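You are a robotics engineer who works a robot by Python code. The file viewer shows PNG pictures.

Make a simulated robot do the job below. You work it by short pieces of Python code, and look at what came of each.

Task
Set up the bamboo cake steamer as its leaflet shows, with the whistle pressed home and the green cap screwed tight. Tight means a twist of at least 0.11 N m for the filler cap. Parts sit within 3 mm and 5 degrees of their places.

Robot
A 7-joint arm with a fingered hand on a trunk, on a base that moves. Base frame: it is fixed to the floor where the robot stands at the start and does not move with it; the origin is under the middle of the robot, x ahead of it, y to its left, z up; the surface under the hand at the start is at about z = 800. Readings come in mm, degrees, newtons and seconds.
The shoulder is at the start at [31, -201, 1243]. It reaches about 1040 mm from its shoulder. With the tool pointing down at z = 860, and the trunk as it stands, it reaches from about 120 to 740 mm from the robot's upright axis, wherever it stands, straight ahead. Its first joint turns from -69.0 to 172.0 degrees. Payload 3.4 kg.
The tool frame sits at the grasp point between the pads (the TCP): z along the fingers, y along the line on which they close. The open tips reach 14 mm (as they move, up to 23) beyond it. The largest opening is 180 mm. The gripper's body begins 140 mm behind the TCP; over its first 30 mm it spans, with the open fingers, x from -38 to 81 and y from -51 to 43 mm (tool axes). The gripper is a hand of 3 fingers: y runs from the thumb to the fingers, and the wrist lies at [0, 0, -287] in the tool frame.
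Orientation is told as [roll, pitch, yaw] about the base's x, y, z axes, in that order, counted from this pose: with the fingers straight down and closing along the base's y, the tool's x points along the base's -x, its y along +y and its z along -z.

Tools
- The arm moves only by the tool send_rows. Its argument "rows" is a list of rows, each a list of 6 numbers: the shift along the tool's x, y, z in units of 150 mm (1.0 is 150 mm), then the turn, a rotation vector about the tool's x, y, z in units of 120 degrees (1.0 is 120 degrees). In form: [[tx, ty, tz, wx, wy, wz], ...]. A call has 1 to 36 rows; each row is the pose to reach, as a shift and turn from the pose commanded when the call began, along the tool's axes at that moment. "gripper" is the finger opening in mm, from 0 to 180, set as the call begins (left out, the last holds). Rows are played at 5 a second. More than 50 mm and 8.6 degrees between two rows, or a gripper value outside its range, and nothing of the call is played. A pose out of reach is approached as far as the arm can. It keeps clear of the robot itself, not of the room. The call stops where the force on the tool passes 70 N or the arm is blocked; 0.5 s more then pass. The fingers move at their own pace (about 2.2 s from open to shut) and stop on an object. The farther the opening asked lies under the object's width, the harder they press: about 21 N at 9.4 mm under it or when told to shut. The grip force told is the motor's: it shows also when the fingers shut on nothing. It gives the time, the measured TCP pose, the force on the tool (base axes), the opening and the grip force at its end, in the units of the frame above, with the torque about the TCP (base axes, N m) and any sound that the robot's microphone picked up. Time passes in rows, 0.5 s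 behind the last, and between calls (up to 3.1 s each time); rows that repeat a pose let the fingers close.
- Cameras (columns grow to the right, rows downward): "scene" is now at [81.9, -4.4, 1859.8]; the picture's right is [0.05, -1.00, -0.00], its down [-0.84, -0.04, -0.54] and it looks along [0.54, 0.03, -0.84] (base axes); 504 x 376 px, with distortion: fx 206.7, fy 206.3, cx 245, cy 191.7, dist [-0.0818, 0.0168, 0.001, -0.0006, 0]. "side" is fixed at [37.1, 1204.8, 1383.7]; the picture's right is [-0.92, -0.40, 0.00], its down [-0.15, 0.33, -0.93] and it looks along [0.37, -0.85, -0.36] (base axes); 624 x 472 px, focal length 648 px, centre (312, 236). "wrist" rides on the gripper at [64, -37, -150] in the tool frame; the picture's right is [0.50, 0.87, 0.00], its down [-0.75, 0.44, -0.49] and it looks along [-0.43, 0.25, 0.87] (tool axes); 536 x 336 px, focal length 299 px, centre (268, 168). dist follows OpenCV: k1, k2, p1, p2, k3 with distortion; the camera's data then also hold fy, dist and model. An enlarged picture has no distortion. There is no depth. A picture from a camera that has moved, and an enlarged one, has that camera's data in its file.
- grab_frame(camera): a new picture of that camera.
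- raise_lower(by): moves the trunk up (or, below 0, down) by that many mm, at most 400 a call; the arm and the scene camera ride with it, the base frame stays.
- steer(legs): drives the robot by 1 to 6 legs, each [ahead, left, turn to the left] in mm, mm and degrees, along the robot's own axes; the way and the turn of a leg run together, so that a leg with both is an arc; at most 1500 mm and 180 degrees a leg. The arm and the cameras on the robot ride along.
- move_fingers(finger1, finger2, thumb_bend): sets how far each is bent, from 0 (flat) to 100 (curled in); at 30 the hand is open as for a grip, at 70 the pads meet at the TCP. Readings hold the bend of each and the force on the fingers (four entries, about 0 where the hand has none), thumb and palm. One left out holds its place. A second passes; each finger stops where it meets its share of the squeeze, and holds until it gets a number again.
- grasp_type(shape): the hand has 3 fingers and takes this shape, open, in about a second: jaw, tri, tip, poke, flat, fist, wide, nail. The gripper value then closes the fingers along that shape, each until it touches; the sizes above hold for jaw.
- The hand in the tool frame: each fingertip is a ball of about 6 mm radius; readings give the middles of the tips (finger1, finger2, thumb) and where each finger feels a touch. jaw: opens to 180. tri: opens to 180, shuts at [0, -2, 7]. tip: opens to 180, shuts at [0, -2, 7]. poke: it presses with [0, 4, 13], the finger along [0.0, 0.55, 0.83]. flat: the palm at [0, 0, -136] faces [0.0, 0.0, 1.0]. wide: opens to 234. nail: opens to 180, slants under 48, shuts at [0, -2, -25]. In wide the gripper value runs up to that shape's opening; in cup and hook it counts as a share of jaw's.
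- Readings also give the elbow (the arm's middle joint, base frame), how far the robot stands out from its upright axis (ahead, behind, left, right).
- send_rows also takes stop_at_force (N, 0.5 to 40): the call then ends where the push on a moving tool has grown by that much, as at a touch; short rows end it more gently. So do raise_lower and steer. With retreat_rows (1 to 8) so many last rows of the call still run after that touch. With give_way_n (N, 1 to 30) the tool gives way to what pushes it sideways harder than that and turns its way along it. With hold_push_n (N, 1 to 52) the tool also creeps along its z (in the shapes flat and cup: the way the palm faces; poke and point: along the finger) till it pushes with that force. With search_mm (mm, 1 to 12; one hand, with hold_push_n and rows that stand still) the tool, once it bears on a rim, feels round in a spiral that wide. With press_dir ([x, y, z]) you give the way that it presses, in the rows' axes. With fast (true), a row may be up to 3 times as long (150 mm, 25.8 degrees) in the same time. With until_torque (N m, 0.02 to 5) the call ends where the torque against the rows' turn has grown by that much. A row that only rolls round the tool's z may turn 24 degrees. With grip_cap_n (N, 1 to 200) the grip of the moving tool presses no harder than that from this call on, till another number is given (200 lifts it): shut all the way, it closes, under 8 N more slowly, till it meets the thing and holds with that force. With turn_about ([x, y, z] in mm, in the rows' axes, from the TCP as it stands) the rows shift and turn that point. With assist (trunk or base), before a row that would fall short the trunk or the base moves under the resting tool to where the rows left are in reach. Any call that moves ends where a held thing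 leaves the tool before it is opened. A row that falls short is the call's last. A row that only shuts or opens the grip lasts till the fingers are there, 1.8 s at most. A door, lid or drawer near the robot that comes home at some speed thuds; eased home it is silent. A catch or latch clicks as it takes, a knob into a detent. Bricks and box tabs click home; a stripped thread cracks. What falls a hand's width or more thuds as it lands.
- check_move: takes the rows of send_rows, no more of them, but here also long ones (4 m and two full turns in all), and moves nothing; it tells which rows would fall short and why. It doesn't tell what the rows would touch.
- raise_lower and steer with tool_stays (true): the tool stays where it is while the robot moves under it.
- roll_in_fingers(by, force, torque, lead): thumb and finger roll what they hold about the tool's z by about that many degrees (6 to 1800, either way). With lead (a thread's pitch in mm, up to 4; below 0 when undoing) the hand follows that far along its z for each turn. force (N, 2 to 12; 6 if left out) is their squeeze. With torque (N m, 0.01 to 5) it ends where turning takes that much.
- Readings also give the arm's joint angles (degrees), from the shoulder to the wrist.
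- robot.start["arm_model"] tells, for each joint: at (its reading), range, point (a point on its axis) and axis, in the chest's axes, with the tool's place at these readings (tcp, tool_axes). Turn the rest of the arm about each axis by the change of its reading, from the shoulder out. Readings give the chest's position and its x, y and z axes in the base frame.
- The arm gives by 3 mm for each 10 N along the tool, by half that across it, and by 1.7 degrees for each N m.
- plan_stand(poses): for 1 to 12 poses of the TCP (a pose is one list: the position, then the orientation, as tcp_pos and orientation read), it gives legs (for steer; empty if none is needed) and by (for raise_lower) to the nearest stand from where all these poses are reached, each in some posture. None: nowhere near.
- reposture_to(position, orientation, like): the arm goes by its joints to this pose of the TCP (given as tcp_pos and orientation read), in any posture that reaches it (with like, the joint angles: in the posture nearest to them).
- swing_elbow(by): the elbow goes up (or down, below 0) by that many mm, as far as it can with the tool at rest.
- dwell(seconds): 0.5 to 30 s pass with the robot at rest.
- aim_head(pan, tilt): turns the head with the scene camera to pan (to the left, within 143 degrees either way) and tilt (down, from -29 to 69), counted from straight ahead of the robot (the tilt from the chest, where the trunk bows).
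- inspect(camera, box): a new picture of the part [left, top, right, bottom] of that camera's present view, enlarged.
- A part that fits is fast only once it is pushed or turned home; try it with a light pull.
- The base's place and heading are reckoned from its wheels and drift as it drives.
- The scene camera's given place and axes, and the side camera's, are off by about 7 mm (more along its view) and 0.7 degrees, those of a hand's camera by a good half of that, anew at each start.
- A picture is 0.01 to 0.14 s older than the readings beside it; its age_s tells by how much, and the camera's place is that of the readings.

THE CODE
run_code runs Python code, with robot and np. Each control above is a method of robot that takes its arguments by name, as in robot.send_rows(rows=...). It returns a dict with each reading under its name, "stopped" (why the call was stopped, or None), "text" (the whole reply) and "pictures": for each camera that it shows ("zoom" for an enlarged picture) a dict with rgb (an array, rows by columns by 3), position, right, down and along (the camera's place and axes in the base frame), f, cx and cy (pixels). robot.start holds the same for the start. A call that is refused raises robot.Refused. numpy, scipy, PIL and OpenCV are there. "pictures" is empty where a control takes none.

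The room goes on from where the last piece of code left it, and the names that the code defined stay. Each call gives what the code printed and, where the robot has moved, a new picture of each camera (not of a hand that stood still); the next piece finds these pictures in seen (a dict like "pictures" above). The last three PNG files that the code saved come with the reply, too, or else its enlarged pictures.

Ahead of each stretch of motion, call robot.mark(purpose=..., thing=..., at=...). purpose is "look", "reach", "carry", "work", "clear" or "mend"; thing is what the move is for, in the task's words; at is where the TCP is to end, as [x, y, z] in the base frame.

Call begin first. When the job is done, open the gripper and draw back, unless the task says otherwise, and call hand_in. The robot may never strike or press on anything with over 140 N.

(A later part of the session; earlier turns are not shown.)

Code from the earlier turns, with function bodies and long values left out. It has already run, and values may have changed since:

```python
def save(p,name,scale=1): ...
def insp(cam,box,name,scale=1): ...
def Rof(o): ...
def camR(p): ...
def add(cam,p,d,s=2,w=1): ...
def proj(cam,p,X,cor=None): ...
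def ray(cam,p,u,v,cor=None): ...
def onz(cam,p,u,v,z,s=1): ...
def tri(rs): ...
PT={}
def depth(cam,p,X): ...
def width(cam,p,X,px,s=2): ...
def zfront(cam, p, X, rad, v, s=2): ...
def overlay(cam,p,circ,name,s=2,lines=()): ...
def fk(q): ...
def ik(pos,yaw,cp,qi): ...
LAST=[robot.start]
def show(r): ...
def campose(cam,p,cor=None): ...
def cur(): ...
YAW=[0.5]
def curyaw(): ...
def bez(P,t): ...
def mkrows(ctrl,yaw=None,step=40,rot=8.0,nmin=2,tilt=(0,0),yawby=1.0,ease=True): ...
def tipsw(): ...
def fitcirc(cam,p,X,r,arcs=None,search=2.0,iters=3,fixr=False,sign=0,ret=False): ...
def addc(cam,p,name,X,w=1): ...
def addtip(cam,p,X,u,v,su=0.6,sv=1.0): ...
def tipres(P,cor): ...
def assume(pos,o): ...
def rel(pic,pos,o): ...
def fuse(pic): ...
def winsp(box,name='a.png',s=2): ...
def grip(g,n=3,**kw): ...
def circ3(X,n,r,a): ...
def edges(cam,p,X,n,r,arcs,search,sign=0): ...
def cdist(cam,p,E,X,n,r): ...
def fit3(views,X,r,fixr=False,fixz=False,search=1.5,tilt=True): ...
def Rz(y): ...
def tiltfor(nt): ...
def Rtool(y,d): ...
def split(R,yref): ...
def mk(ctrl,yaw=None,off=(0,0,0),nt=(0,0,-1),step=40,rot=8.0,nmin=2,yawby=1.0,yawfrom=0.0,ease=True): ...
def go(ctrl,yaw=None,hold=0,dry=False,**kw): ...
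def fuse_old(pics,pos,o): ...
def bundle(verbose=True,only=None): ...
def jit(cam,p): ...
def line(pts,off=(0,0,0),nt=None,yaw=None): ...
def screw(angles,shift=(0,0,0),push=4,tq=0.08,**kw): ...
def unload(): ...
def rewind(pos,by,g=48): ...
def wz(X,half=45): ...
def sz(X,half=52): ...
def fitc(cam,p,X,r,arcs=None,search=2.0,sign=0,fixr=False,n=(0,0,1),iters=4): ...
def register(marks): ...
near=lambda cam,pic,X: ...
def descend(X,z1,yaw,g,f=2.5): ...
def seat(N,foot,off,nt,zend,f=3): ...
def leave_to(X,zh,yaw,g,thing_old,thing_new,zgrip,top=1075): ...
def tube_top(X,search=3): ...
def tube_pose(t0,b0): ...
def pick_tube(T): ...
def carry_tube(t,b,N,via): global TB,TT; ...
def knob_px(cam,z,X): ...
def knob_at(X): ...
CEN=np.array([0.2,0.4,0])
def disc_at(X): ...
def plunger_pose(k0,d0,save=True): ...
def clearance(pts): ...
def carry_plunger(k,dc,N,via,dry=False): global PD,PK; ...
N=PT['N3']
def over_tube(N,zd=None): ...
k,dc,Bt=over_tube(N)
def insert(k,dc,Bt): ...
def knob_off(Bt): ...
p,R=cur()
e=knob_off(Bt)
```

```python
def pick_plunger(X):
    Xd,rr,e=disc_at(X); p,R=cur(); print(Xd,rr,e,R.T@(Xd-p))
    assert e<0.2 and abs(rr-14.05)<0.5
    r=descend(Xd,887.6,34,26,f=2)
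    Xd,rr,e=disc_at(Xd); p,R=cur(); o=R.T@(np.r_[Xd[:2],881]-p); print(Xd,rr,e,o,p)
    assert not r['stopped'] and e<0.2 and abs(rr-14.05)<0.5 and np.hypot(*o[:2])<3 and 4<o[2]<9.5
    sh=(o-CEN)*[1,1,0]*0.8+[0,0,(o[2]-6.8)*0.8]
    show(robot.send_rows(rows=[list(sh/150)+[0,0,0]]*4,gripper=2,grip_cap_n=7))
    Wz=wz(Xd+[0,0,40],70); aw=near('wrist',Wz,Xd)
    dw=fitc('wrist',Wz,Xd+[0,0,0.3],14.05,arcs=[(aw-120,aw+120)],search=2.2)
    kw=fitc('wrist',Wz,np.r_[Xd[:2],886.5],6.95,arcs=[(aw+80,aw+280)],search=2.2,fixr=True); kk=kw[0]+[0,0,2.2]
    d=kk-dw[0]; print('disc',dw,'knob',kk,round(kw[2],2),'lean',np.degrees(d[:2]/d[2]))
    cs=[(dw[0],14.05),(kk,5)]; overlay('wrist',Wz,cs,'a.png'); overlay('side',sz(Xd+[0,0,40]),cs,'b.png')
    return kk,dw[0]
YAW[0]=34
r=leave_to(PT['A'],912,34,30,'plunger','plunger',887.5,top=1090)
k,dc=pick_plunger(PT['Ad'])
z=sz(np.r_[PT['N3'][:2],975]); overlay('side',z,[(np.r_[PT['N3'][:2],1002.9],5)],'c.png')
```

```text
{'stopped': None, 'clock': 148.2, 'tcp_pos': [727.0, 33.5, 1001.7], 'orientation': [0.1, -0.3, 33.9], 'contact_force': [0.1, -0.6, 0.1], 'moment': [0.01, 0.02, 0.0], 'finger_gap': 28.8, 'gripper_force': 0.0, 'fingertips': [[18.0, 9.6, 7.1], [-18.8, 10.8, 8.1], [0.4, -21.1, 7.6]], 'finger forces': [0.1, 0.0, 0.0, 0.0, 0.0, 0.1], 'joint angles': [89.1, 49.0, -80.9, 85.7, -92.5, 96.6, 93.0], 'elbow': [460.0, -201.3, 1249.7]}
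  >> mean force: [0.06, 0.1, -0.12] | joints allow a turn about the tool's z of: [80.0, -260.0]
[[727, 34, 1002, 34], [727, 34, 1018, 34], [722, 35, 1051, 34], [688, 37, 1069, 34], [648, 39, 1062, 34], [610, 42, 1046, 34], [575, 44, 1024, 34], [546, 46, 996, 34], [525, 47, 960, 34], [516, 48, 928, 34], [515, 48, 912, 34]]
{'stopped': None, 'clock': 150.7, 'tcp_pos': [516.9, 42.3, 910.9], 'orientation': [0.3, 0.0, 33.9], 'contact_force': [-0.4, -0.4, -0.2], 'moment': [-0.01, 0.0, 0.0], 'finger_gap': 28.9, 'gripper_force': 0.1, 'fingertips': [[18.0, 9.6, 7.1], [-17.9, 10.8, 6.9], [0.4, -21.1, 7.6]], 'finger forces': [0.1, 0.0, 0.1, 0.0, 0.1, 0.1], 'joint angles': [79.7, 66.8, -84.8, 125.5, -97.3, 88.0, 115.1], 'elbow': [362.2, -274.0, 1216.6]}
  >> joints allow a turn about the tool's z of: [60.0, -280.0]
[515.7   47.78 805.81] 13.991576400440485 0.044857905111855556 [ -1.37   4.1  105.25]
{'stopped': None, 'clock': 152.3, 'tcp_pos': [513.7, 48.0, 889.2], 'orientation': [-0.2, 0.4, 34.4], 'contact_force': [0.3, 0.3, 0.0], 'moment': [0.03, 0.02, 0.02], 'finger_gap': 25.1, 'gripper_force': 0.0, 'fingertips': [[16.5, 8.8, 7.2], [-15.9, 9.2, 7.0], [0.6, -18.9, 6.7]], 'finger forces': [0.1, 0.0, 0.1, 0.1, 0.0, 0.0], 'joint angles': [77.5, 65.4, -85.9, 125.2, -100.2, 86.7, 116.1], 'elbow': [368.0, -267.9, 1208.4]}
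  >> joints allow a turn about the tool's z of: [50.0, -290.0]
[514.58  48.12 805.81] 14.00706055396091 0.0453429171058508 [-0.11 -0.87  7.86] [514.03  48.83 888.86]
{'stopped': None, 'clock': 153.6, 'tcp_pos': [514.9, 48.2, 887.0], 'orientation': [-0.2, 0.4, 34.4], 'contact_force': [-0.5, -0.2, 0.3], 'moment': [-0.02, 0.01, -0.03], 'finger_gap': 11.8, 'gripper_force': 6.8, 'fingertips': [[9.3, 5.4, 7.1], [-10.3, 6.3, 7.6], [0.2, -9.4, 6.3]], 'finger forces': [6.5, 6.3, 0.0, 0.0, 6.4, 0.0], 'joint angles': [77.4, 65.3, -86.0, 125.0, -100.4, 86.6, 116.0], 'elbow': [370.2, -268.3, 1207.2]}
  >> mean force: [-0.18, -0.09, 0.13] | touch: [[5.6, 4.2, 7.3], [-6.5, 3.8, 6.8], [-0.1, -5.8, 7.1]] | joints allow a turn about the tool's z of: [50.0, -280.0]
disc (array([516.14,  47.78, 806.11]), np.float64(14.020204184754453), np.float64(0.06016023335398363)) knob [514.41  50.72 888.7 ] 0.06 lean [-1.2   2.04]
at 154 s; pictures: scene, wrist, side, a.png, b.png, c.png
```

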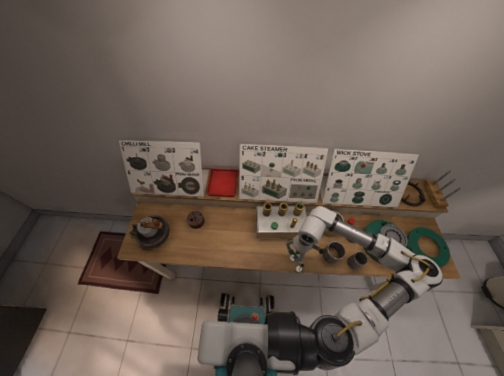

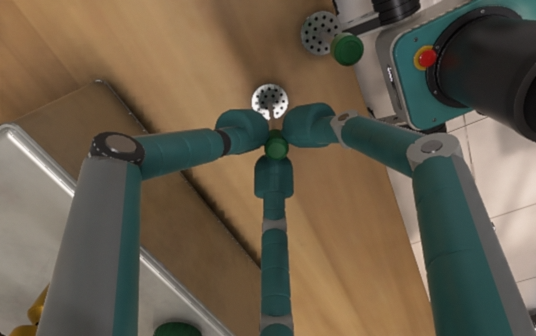

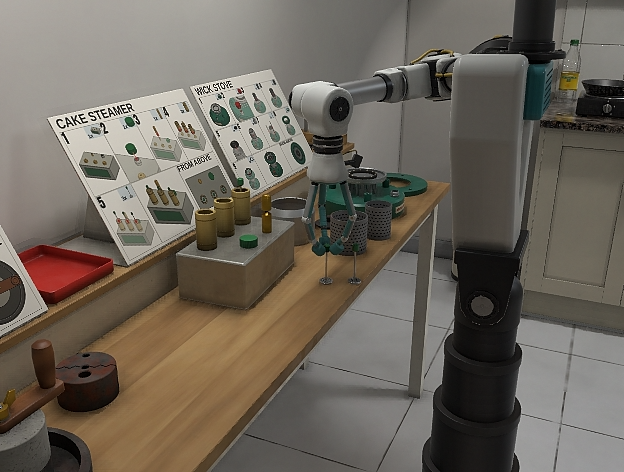

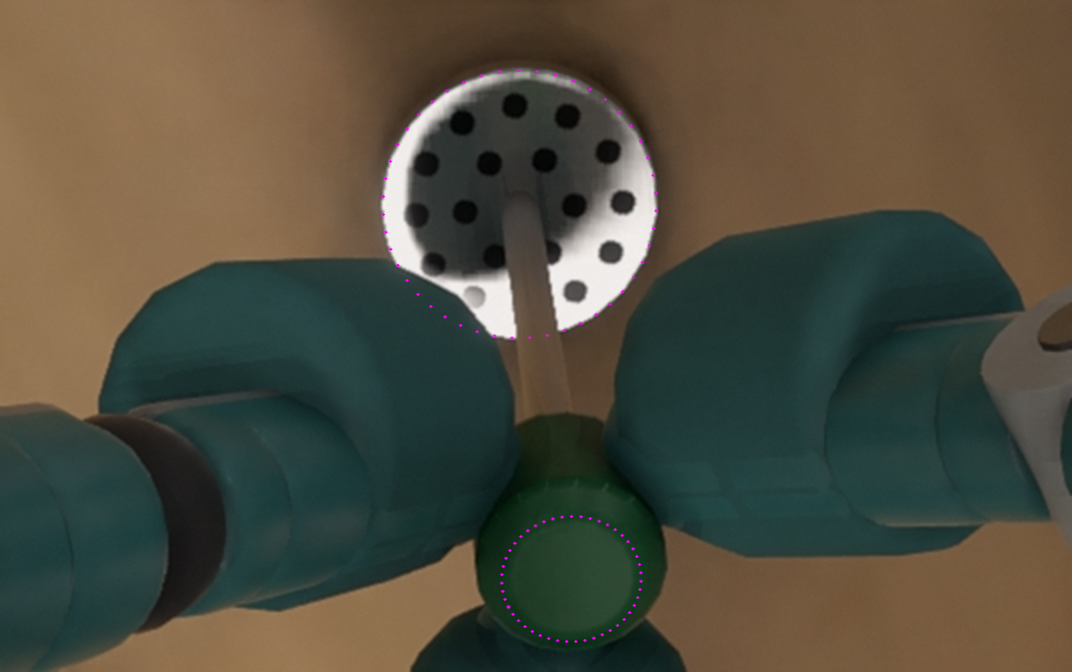

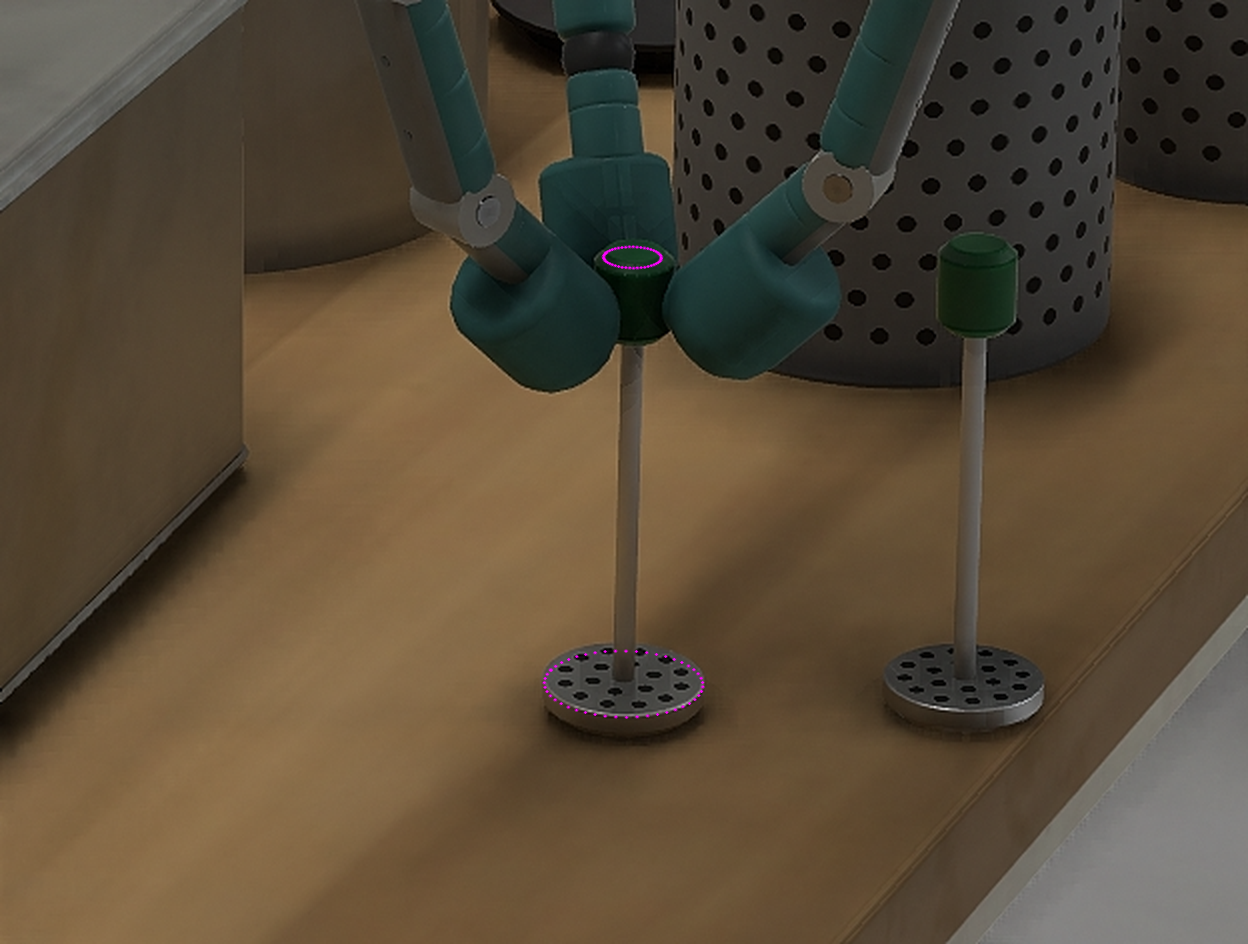

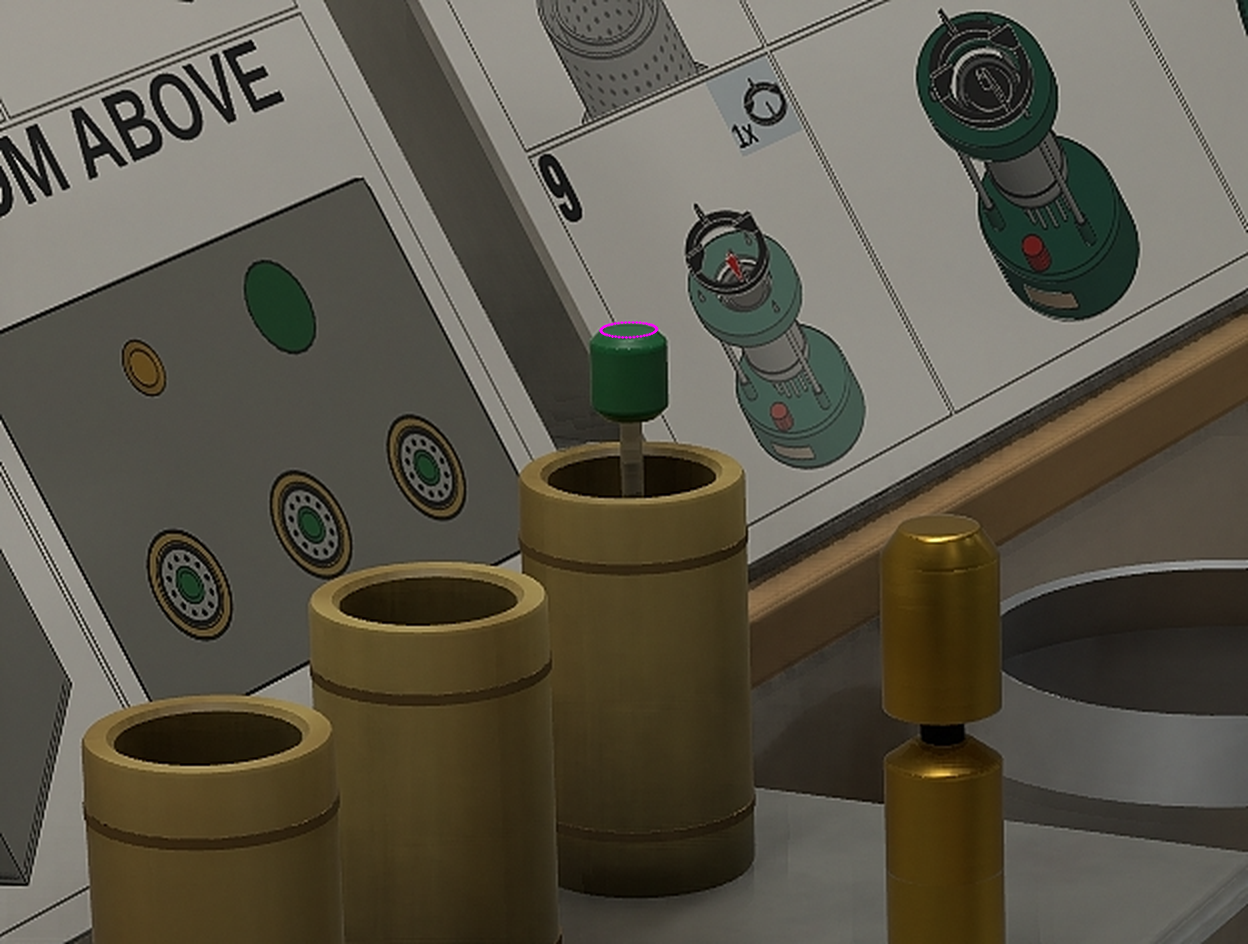

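```python
def carry_plunger(k,dc,N,via):
    global PK,PD
    p,R=cur(); PK=R.T@(k-p); PD=R.T@(dc-p); NT=(PK-PD)/np.linalg.norm(PK-PD)
    path=[[dc[0],dc[1],950],[dc[0],dc[1],1040],via,[N[0],N[1],1050],[N[0],N[1],996]]
    rows,pts,ys=mk(path,yaw=34,off=PD,nt=NT,step=36)
    rows+=line([[N[0],N[1],992],[N[0],N[1],990]],PD,NT,34)
    cl=clearance(pts); print(np.round(pts).astype(int).tolist(),cl)
    c=robot.check_move(rows=rows)['text']; print(c.split('\n')[0])
    assert c.startswith('every') and min(cl.values())>9
    robot.mark(purpose='carry',thing='plunger',at=[float(N[0]),float(N[1]),1002])
    r=show(robot.send_rows(rows=rows)); print(r['chest position']); return r
N=PT['N2']; print(LAST[0]['chest position'])
r=carry_plunger(k+[-0.1,-0.5,0.9],dc+[-0.1,-0.2,0.8],N,[630,115,1040])
k,dc,Bt=over_tube(N)
```

```text
[162.1, 259.7, 1252.9]
[[516, 48, 807], [516, 48, 821], [516, 48, 849], [518, 49, 884], [522, 51, 918], [530, 55, 952], [546, 62, 982], [569, 72, 1006], [598, 84, 1022], [630, 94, 1031], [663, 103, 1033], [697, 110, 1027], [718, 112, 1010], [721, 112, 996]] {'whistle': 32.6, 't1': 44.9, 't2': 15.0, 't3': 45.1, 'box': 53.7}
every row is in reach
{'stopped': None, 'clock': 157.0, 'tcp_pos': [721.1, 109.4, 1071.3], 'orientation': [1.8, 0.2, 34.0], 'contact_force': [0.2, -0.1, 0.0], 'moment': [0.0, -0.01, -0.04], 'finger_gap': 11.6, 'gripper_force': 7.2, 'fingertips': [[9.3, 5.4, 7.1], [-10.3, 6.3, 7.6], [0.2, -9.4, 6.3]], 'finger forces': [6.4, 6.2, 0.0, 0.0, 5.2, 0.1], 'joint angles': [95.9, 40.5, -83.8, 83.2, -86.1, 99.4, 99.9], 'elbow': [490.7, -156.1, 1299.1]}
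  >> touch: [[6.0, 3.9, 6.2], [-5.8, 3.7, 7.2], [0.0, -5.6, 6.8]] | joints allow a turn about the tool's z of: [70.0, -270.0]
[161.9, 260.3, 1270.0]
bore wrist [721.12 111.5  974.4 ] 0.15 side [722.07 110.6  974.4 ] 0.16
disc [720.26 111.66 992.33] 14.1 0.06 knob [ 720.37  112.15 1074.93] [ 720.1   111.97 1074.93] lean [0.07 0.34] off [-0.88 -0.41 17.93]
at 157 s; pictures: scene, wrist, side, a.png, b.png
```

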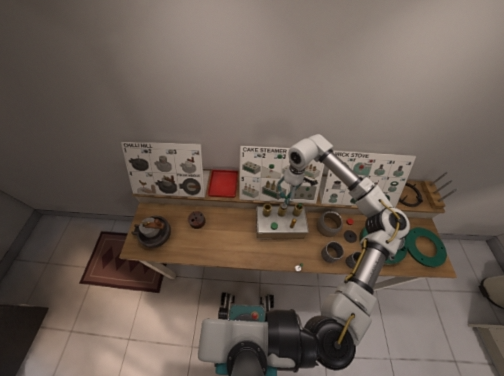

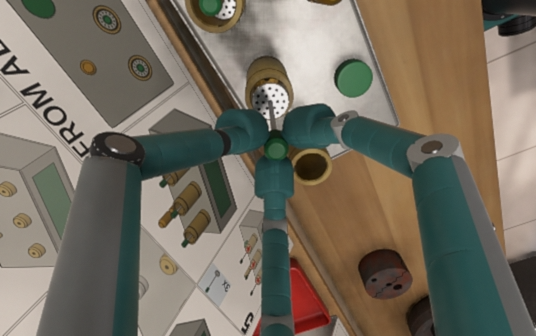

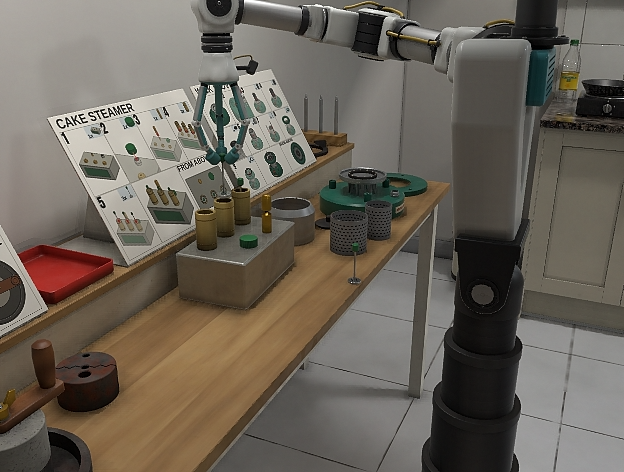

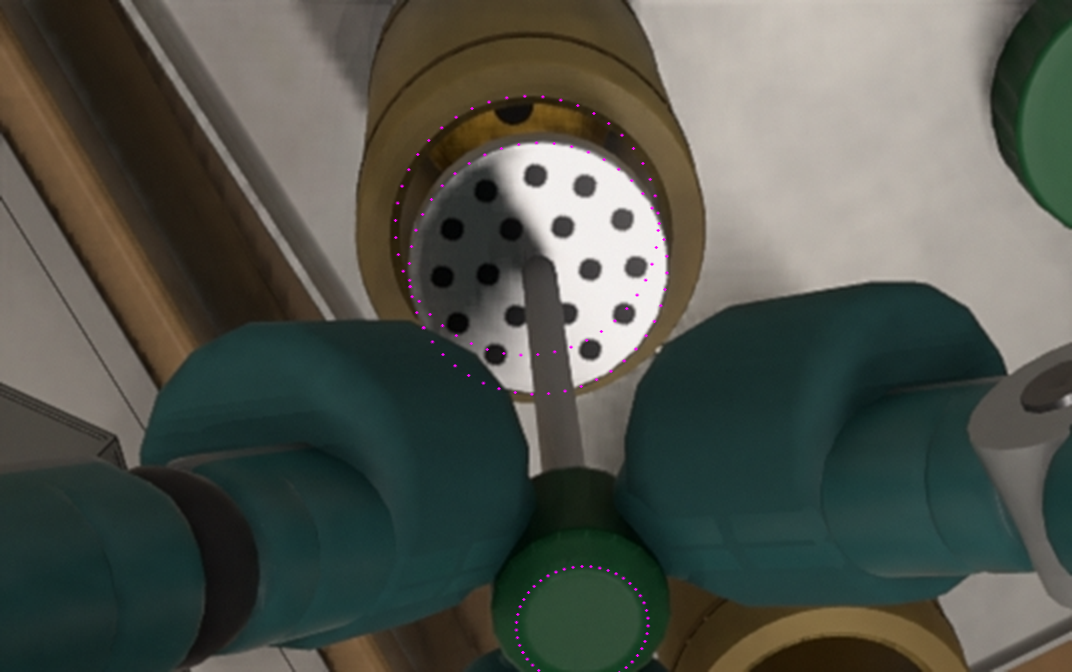

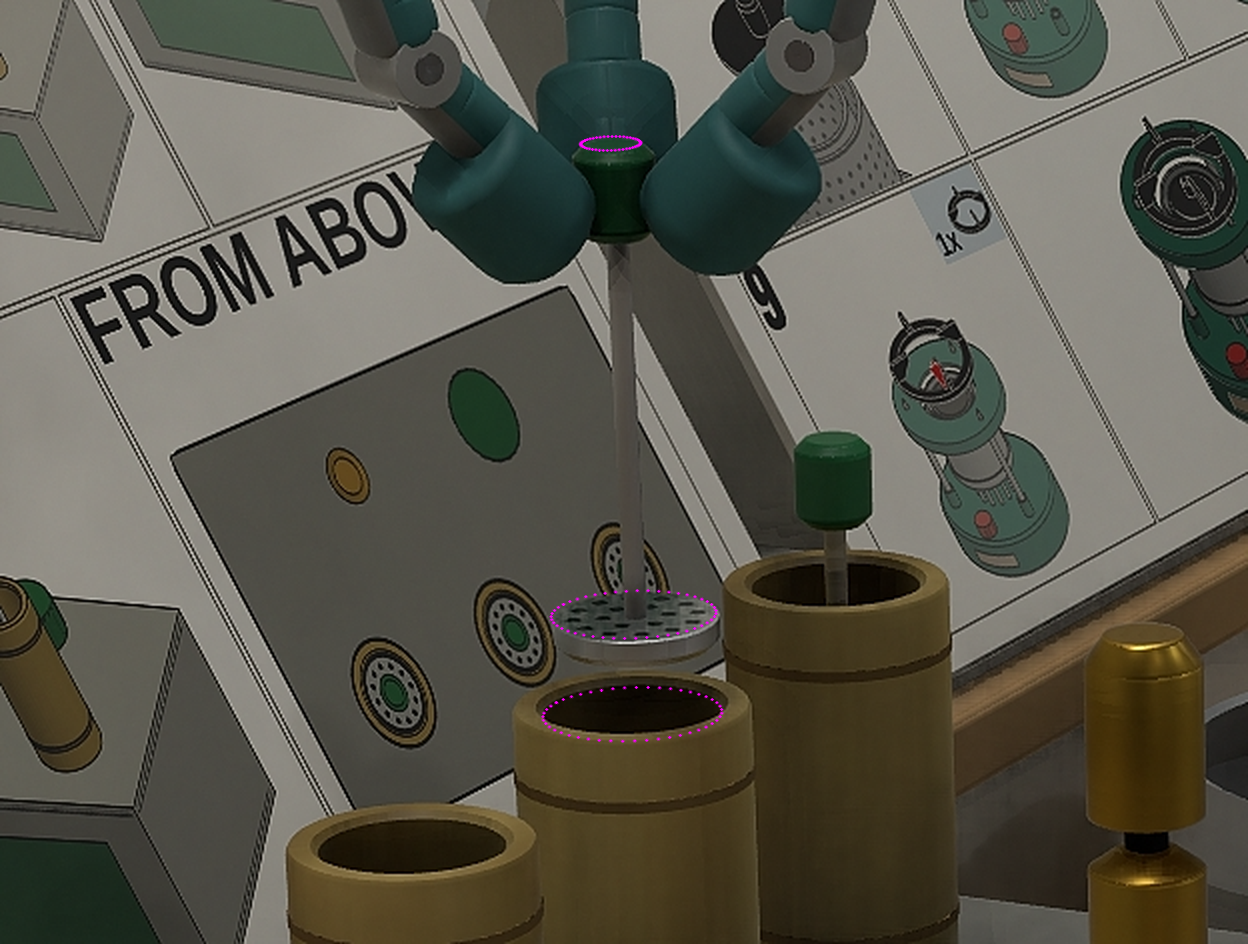

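```python
r=insert(k+[0.3,0,-.3],dc+[0.3,0,-.3],Bt)
e=knob_off(Bt)
Dz=sz(np.r_[Bt[:2],985]); overlay('side',Dz,[(np.r_[Bt[:2],1002.9],5),(np.r_[Bt[:2],975.9],20.4)],'b.png')
```

```text
{'stopped': "stopped in row 18: the force on the tool changed by as much as was asked; the commanded pose now lies on the row's line, as far along as the tool got", 'clock': 161.4, 'tcp_pos': [721.5, 110.5, 999.8], 'orientation': [2.4, 0.0, 34.0], 'contact_force': [0.5, 0.1, 2.0], 'moment': [0.01, -0.01, 0.02], 'finger_gap': 12.0, 'gripper_force': 6.9, 'fingertips': [[9.1, 6.3, 5.9], [-10.3, 6.3, 7.6], [0.2, -9.4, 6.3]], 'finger forces': [7.3, 7.0, 0.0, 0.0, 5.3, 0.0], 'joint angles': [89.8, 41.6, -85.3, 84.8, -89.5, 93.2, 99.7], 'elbow': [489.3, -164.8, 1265.2]}
  >> touch: [[6.0, 3.4, 6.0], [-8.0, 3.4, 6.7], [-0.1, -6.2, 7.0]] | joints allow a turn about the tool's z of: [70.0, -270.0]
disc top [720.49 112.5  920.79]
bore [0.28 0.24 0.  ] knob wrist [-0.32  0.45 26.6 ] both [-0.87 -0.14 27.21] z 1003.8071606511895
at 161 s; pictures: scene, wrist, side, a.png, b.png
```

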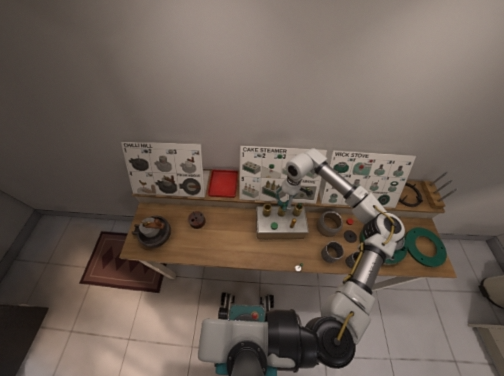

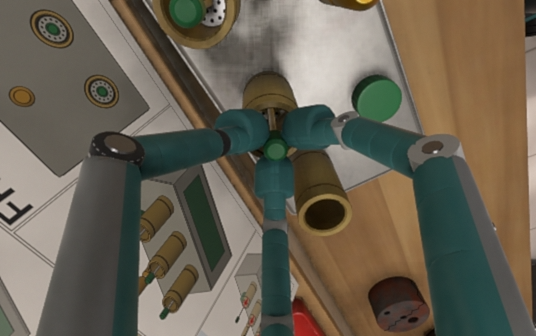

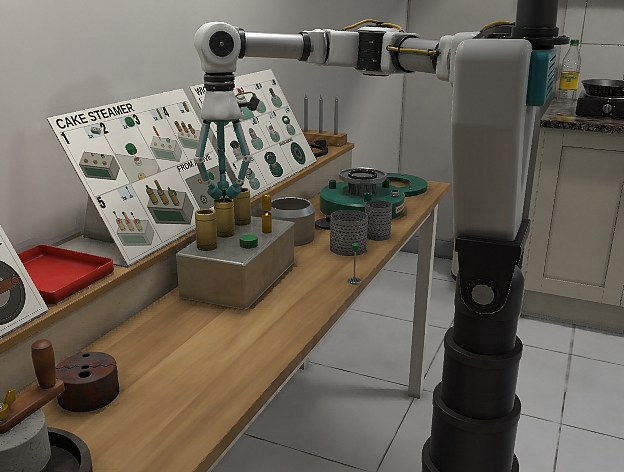

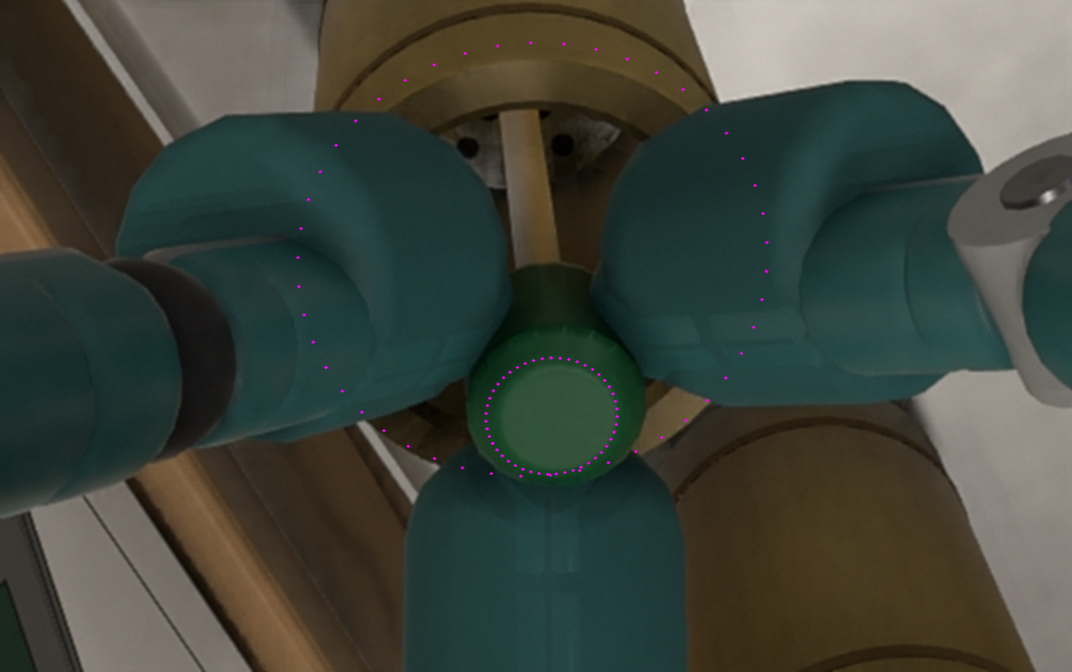

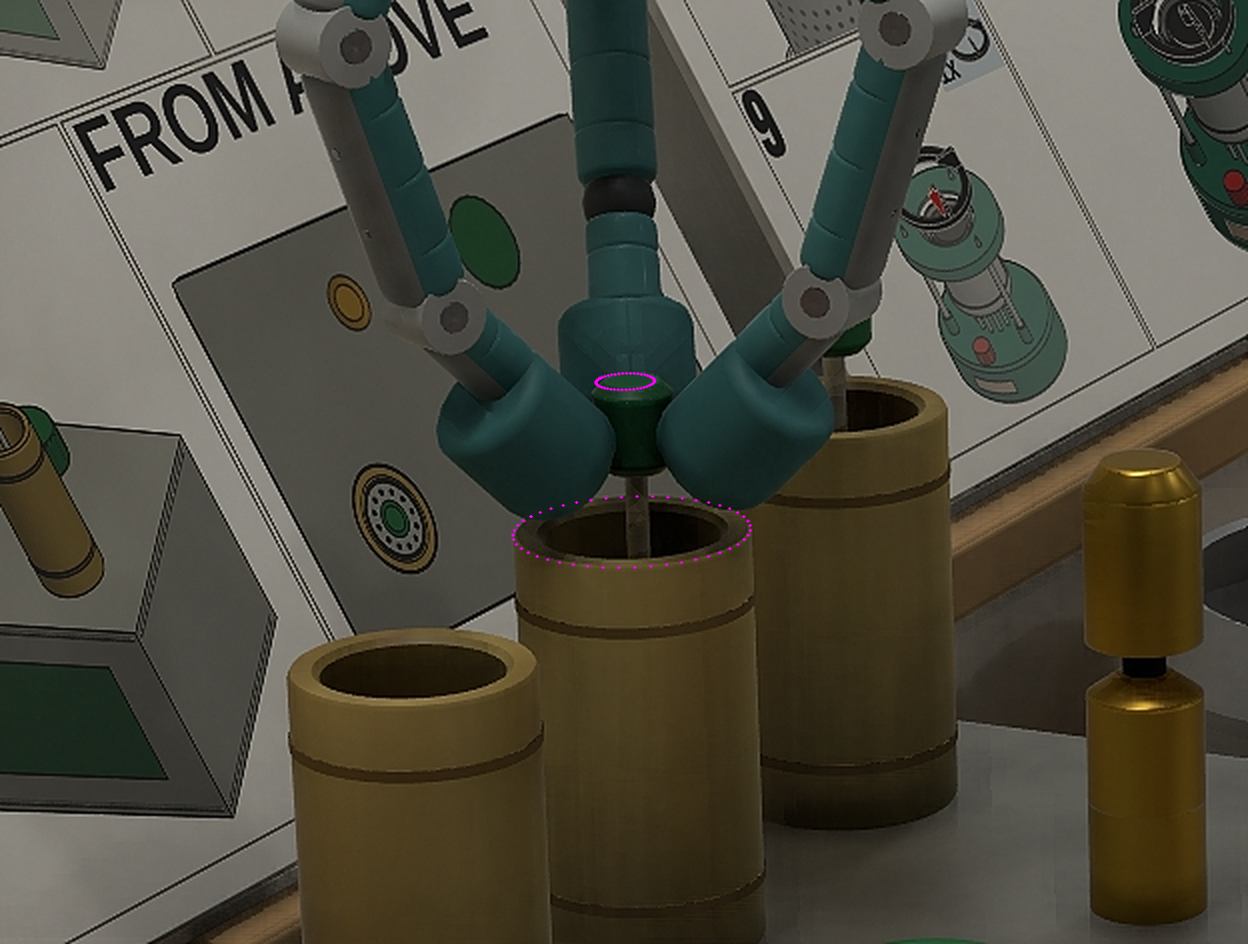

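```python
YAW[0]=34
r=leave_to(PT['B'],912,34,30,'plunger','plunger',887.5,top=1090)
k,dc=pick_plunger(PT['Bd'])
z=sz(np.r_[PT['N2'][:2],975]); overlay('side',z,[(np.r_[PT[n][:2],1002.9],5) for n in ('N2','N3')],'c.png')
```

```text
{'stopped': None, 'clock': 162.8, 'tcp_pos': [721.8, 110.1, 999.6], 'orientation': [2.4, 0.0, 34.0], 'contact_force': [0.4, -0.7, -0.3], 'moment': [-0.04, 0.01, 0.01], 'finger_gap': 30.9, 'gripper_force': 0.0, 'fingertips': [[18.1, 11.1, 8.4], [-18.2, 11.3, 6.7], [0.0, -21.0, 7.3]], 'finger forces': [0.0, 0.0, 0.1, 0.1, 0.0, 0.0], 'joint angles': [89.8, 41.6, -85.3, 84.8, -89.5, 93.2, 99.7], 'elbow': [489.3, -164.8, 1265.2]}
  >> mean force: [-0.11, 0.17, 0.57] | joints allow a turn about the tool's z of: [70.0, -270.0]
[[722, 111, 1000, 34], [722, 111, 1015, 34], [718, 110, 1046, 34], [690, 100, 1068, 34], [654, 87, 1068, 34], [619, 74, 1061, 34], [584, 62, 1049, 34], [551, 50, 1033, 34], [520, 39, 1013, 34], [493, 30, 988, 34], [472, 22, 957, 34], [464, 19, 927, 34], [463, 19, 912, 34]]
{'stopped': None, 'clock': 165.9, 'tcp_pos': [462.6, 17.9, 911.8], 'orientation': [-0.2, -0.1, 33.9], 'contact_force': [-0.2, 1.4, 1.2], 'moment': [0.02, -0.03, 0.0], 'finger_gap': 30.7, 'gripper_force': 0.1, 'fingertips': [[20.0, 10.8, 6.7], [-18.2, 11.3, 6.7], [0.0, -21.0, 7.3]], 'finger forces': [0.0, 0.0, 0.1, 0.0, 0.0, 0.0], 'joint angles': [80.9, 75.0, -91.0, 133.4, -100.0, 84.0, 115.5], 'elbow': [311.2, -295.8, 1246.9]}
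  >> joints allow a turn about the tool's z of: [50.0, -280.0]
[463.1   19.25 805.79] 13.948956446777395 0.03960121287884176 [  0.18   0.96 105.83]
{'stopped': None, 'clock': 167.3, 'tcp_pos': [462.7, 18.3, 889.3], 'orientation': [-0.2, 0.0, 33.9], 'contact_force': [0.2, -1.1, -0.3], 'moment': [-0.04, 0.01, 0.01], 'finger_gap': 24.8, 'gripper_force': 0.2, 'fingertips': [[16.9, 9.1, 6.6], [-16.7, 8.6, 7.9], [0.2, -19.3, 7.6]], 'finger forces': [0.0, 0.1, 0.1, 0.0, 0.1, 0.1], 'joint angles': [78.3, 74.2, -92.3, 132.3, -103.1, 81.7, 115.7], 'elbow': [314.0, -295.1, 1236.6]}
  >> joints allow a turn about the tool's z of: [50.0, -280.0]
[462.19  18.77 805.79] 14.022150083658842 0.04250996623126231 [0.67 0.42 8.3 ] [462.97  18.81 889.3 ]
{'stopped': None, 'clock': 168.6, 'tcp_pos': [462.6, 19.7, 886.4], 'orientation': [-0.2, -0.1, 33.9], 'contact_force': [0.9, 0.2, -0.8], 'moment': [0.01, -0.01, -0.01], 'finger_gap': 11.3, 'gripper_force': 4.8, 'fingertips': [[9.8, 5.7, 7.4], [-8.1, 5.1, 6.8], [0.1, -11.3, 7.2]], 'finger forces': [4.9, 4.7, 0.0, 0.0, 4.7, 0.1], 'joint angles': [78.0, 74.2, -92.4, 132.3, -103.4, 81.5, 115.8], 'elbow': [312.6, -295.3, 1239.5]}
  >> mean force: [0.14, 0.27, 0.42] | touch: [[6.4, 3.9, 6.7], [-5.3, 2.8, 7.5], [0.5, -6.4, 6.9]] | joints allow a turn about the tool's z of: [50.0, -280.0]
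disc (array([463.19,  17.07, 806.09]), np.float64(13.984401530821732), np.float64(0.0482612139281947)) knob [462.61  19.16 888.7 ] 0.04 lean [-0.4   1.45]
at 169 s; pictures: scene, wrist, side, a.png, b.png, c.png
```

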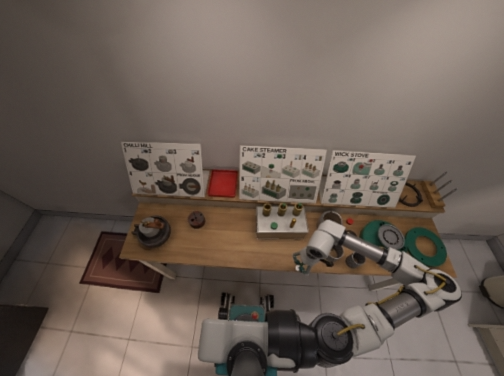

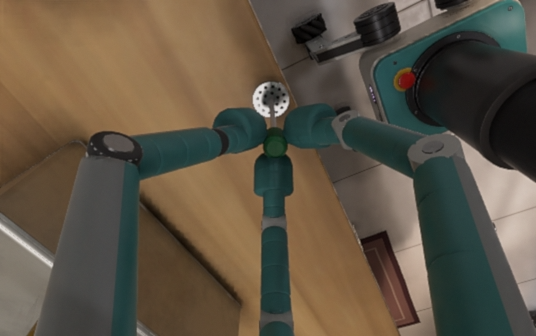

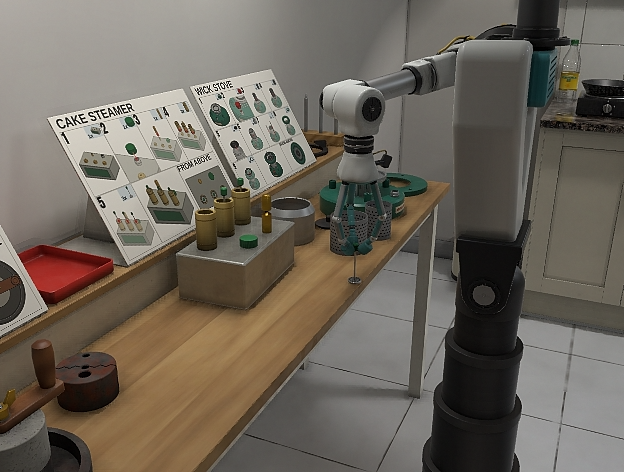

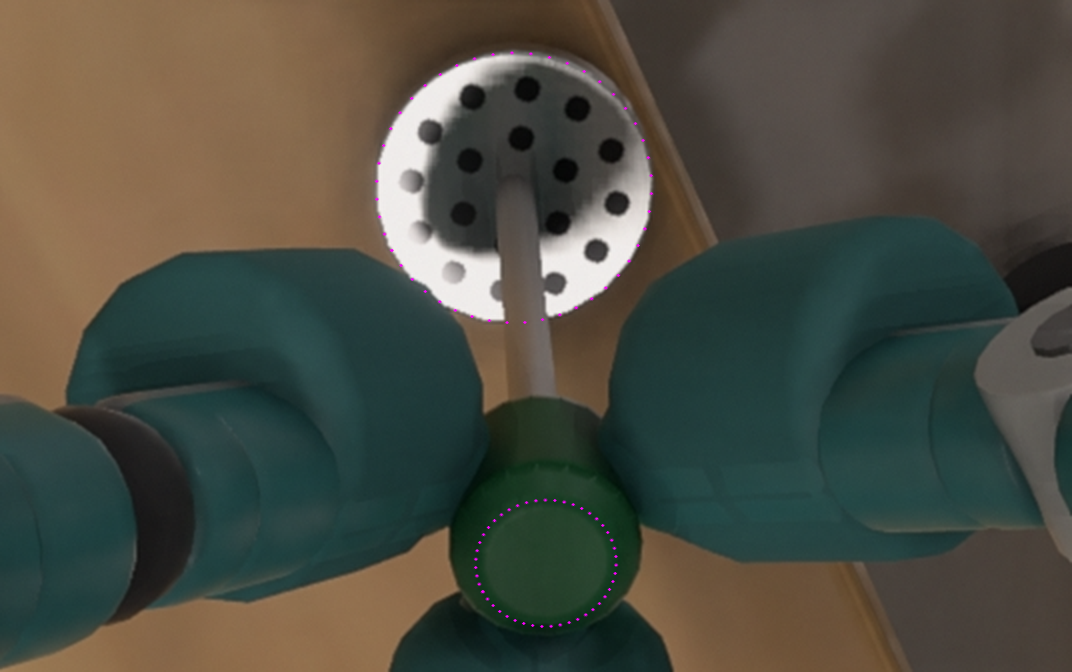

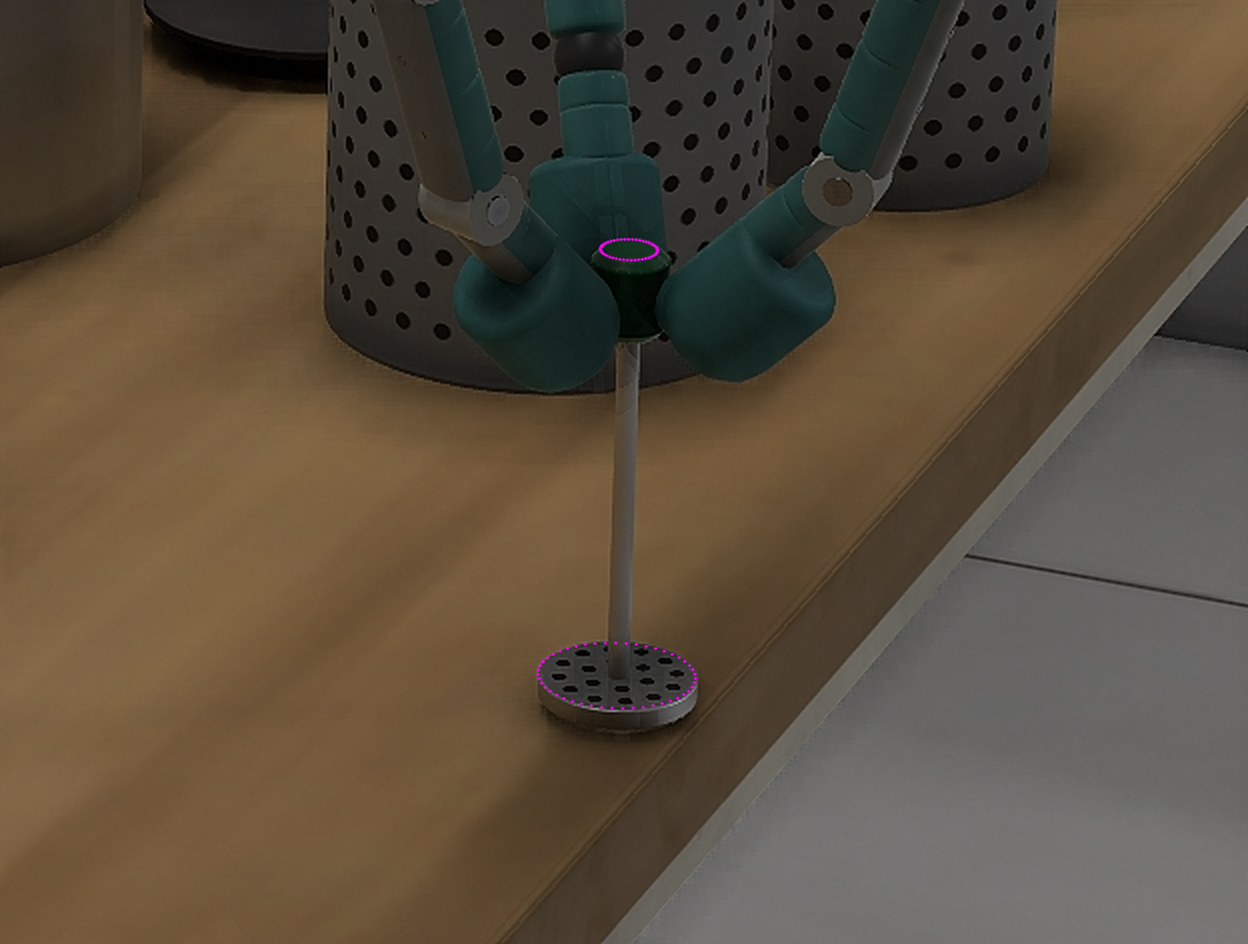

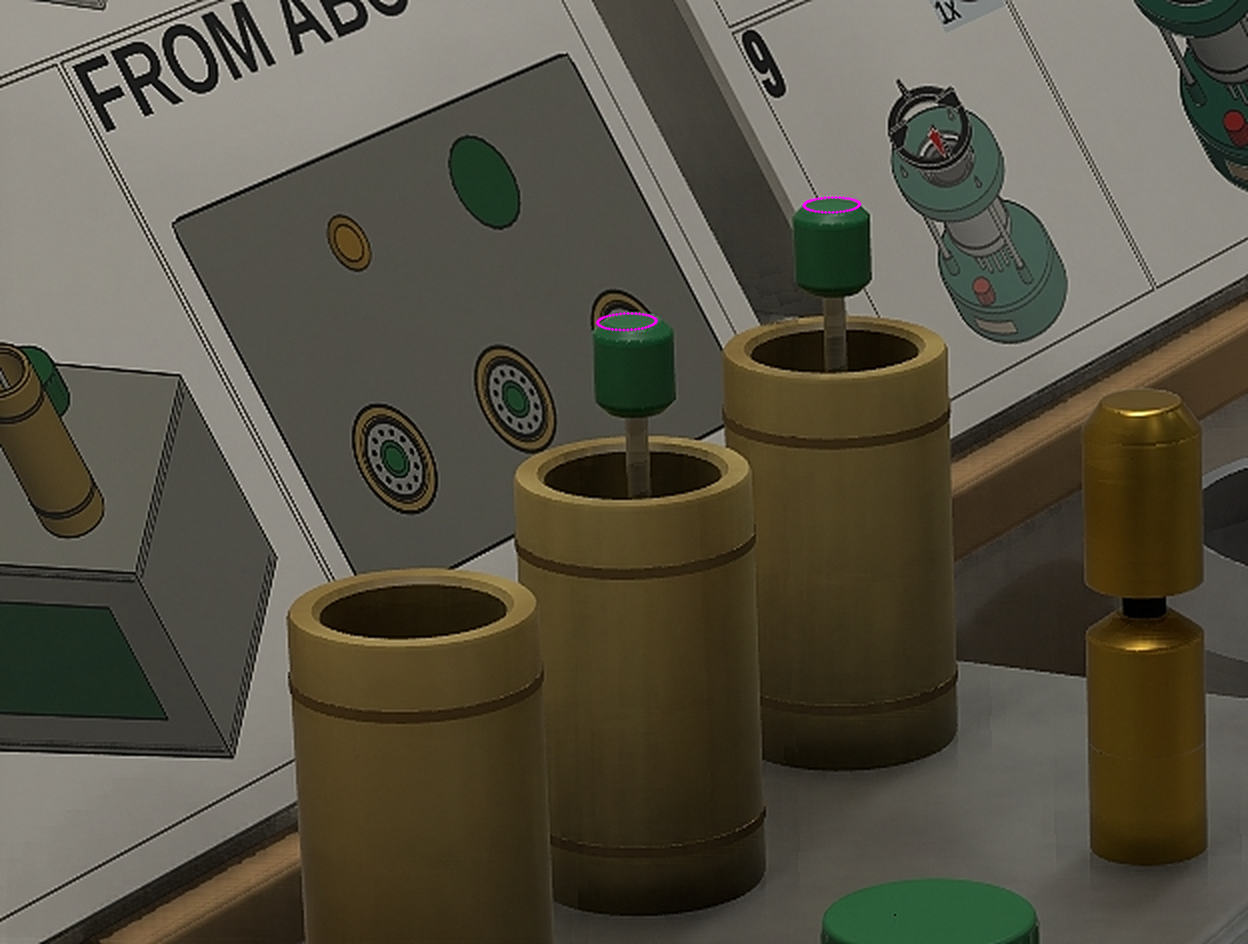

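```python
N=PT['N1']
r=carry_plunger(k,dc,N,[620,150,1035])
k,dc,Bt=over_tube(N)
```

```text
[[463, 17, 806], [463, 17, 820], [464, 17, 848], [465, 19, 884], [471, 23, 918], [482, 32, 950], [499, 46, 978], [522, 63, 998], [548, 83, 1013], [575, 103, 1022], [604, 123, 1028], [633, 142, 1031], [663, 161, 1031], [692, 179, 1025], [713, 190, 1010], [716, 192, 996]] {'whistle': 50.4, 't1': 15.0, 't2': 39.5, 't3': 108.4, 'box': 70.0}
every row is in reach
{'stopped': None, 'clock': 172.4, 'tcp_pos': [716.1, 192.7, 1068.3], 'orientation': [1.3, -0.4, 34.0], 'contact_force': [0.6, 0.1, 0.0], 'moment': [0.0, -0.02, 0.02], 'finger_gap': 10.7, 'gripper_force': 7.3, 'fingertips': [[9.8, 5.7, 7.4], [-7.8, 5.3, 6.6], [0.1, -11.3, 7.2]], 'finger forces': [7.0, 6.4, 0.0, 0.0, 6.4, 0.0], 'joint angles': [93.6, 31.3, -80.3, 82.3, -88.7, 100.3, 107.9], 'elbow': [526.5, -101.2, 1289.1]}
  >> touch: [[7.0, 3.8, 6.8], [-5.1, 4.6, 7.5], [1.2, -7.9, 7.2]] | joints allow a turn about the tool's z of: [60.0, -270.0]
[162.7, 262.0, 1270.2]
bore wrist [715.11 191.2  974.4 ] 0.13 side [716.1  189.49 974.4 ] 0.2
disc [715.48 193.26 988.75] 14.12 0.03 knob [ 715.19  192.33 1071.35] [ 715.31  192.42 1071.35] lean [-0.2  -0.65] off [ 0.42  2.21 14.35]
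at 172 s; pictures: scene, wrist, side, a.png, b.png
```

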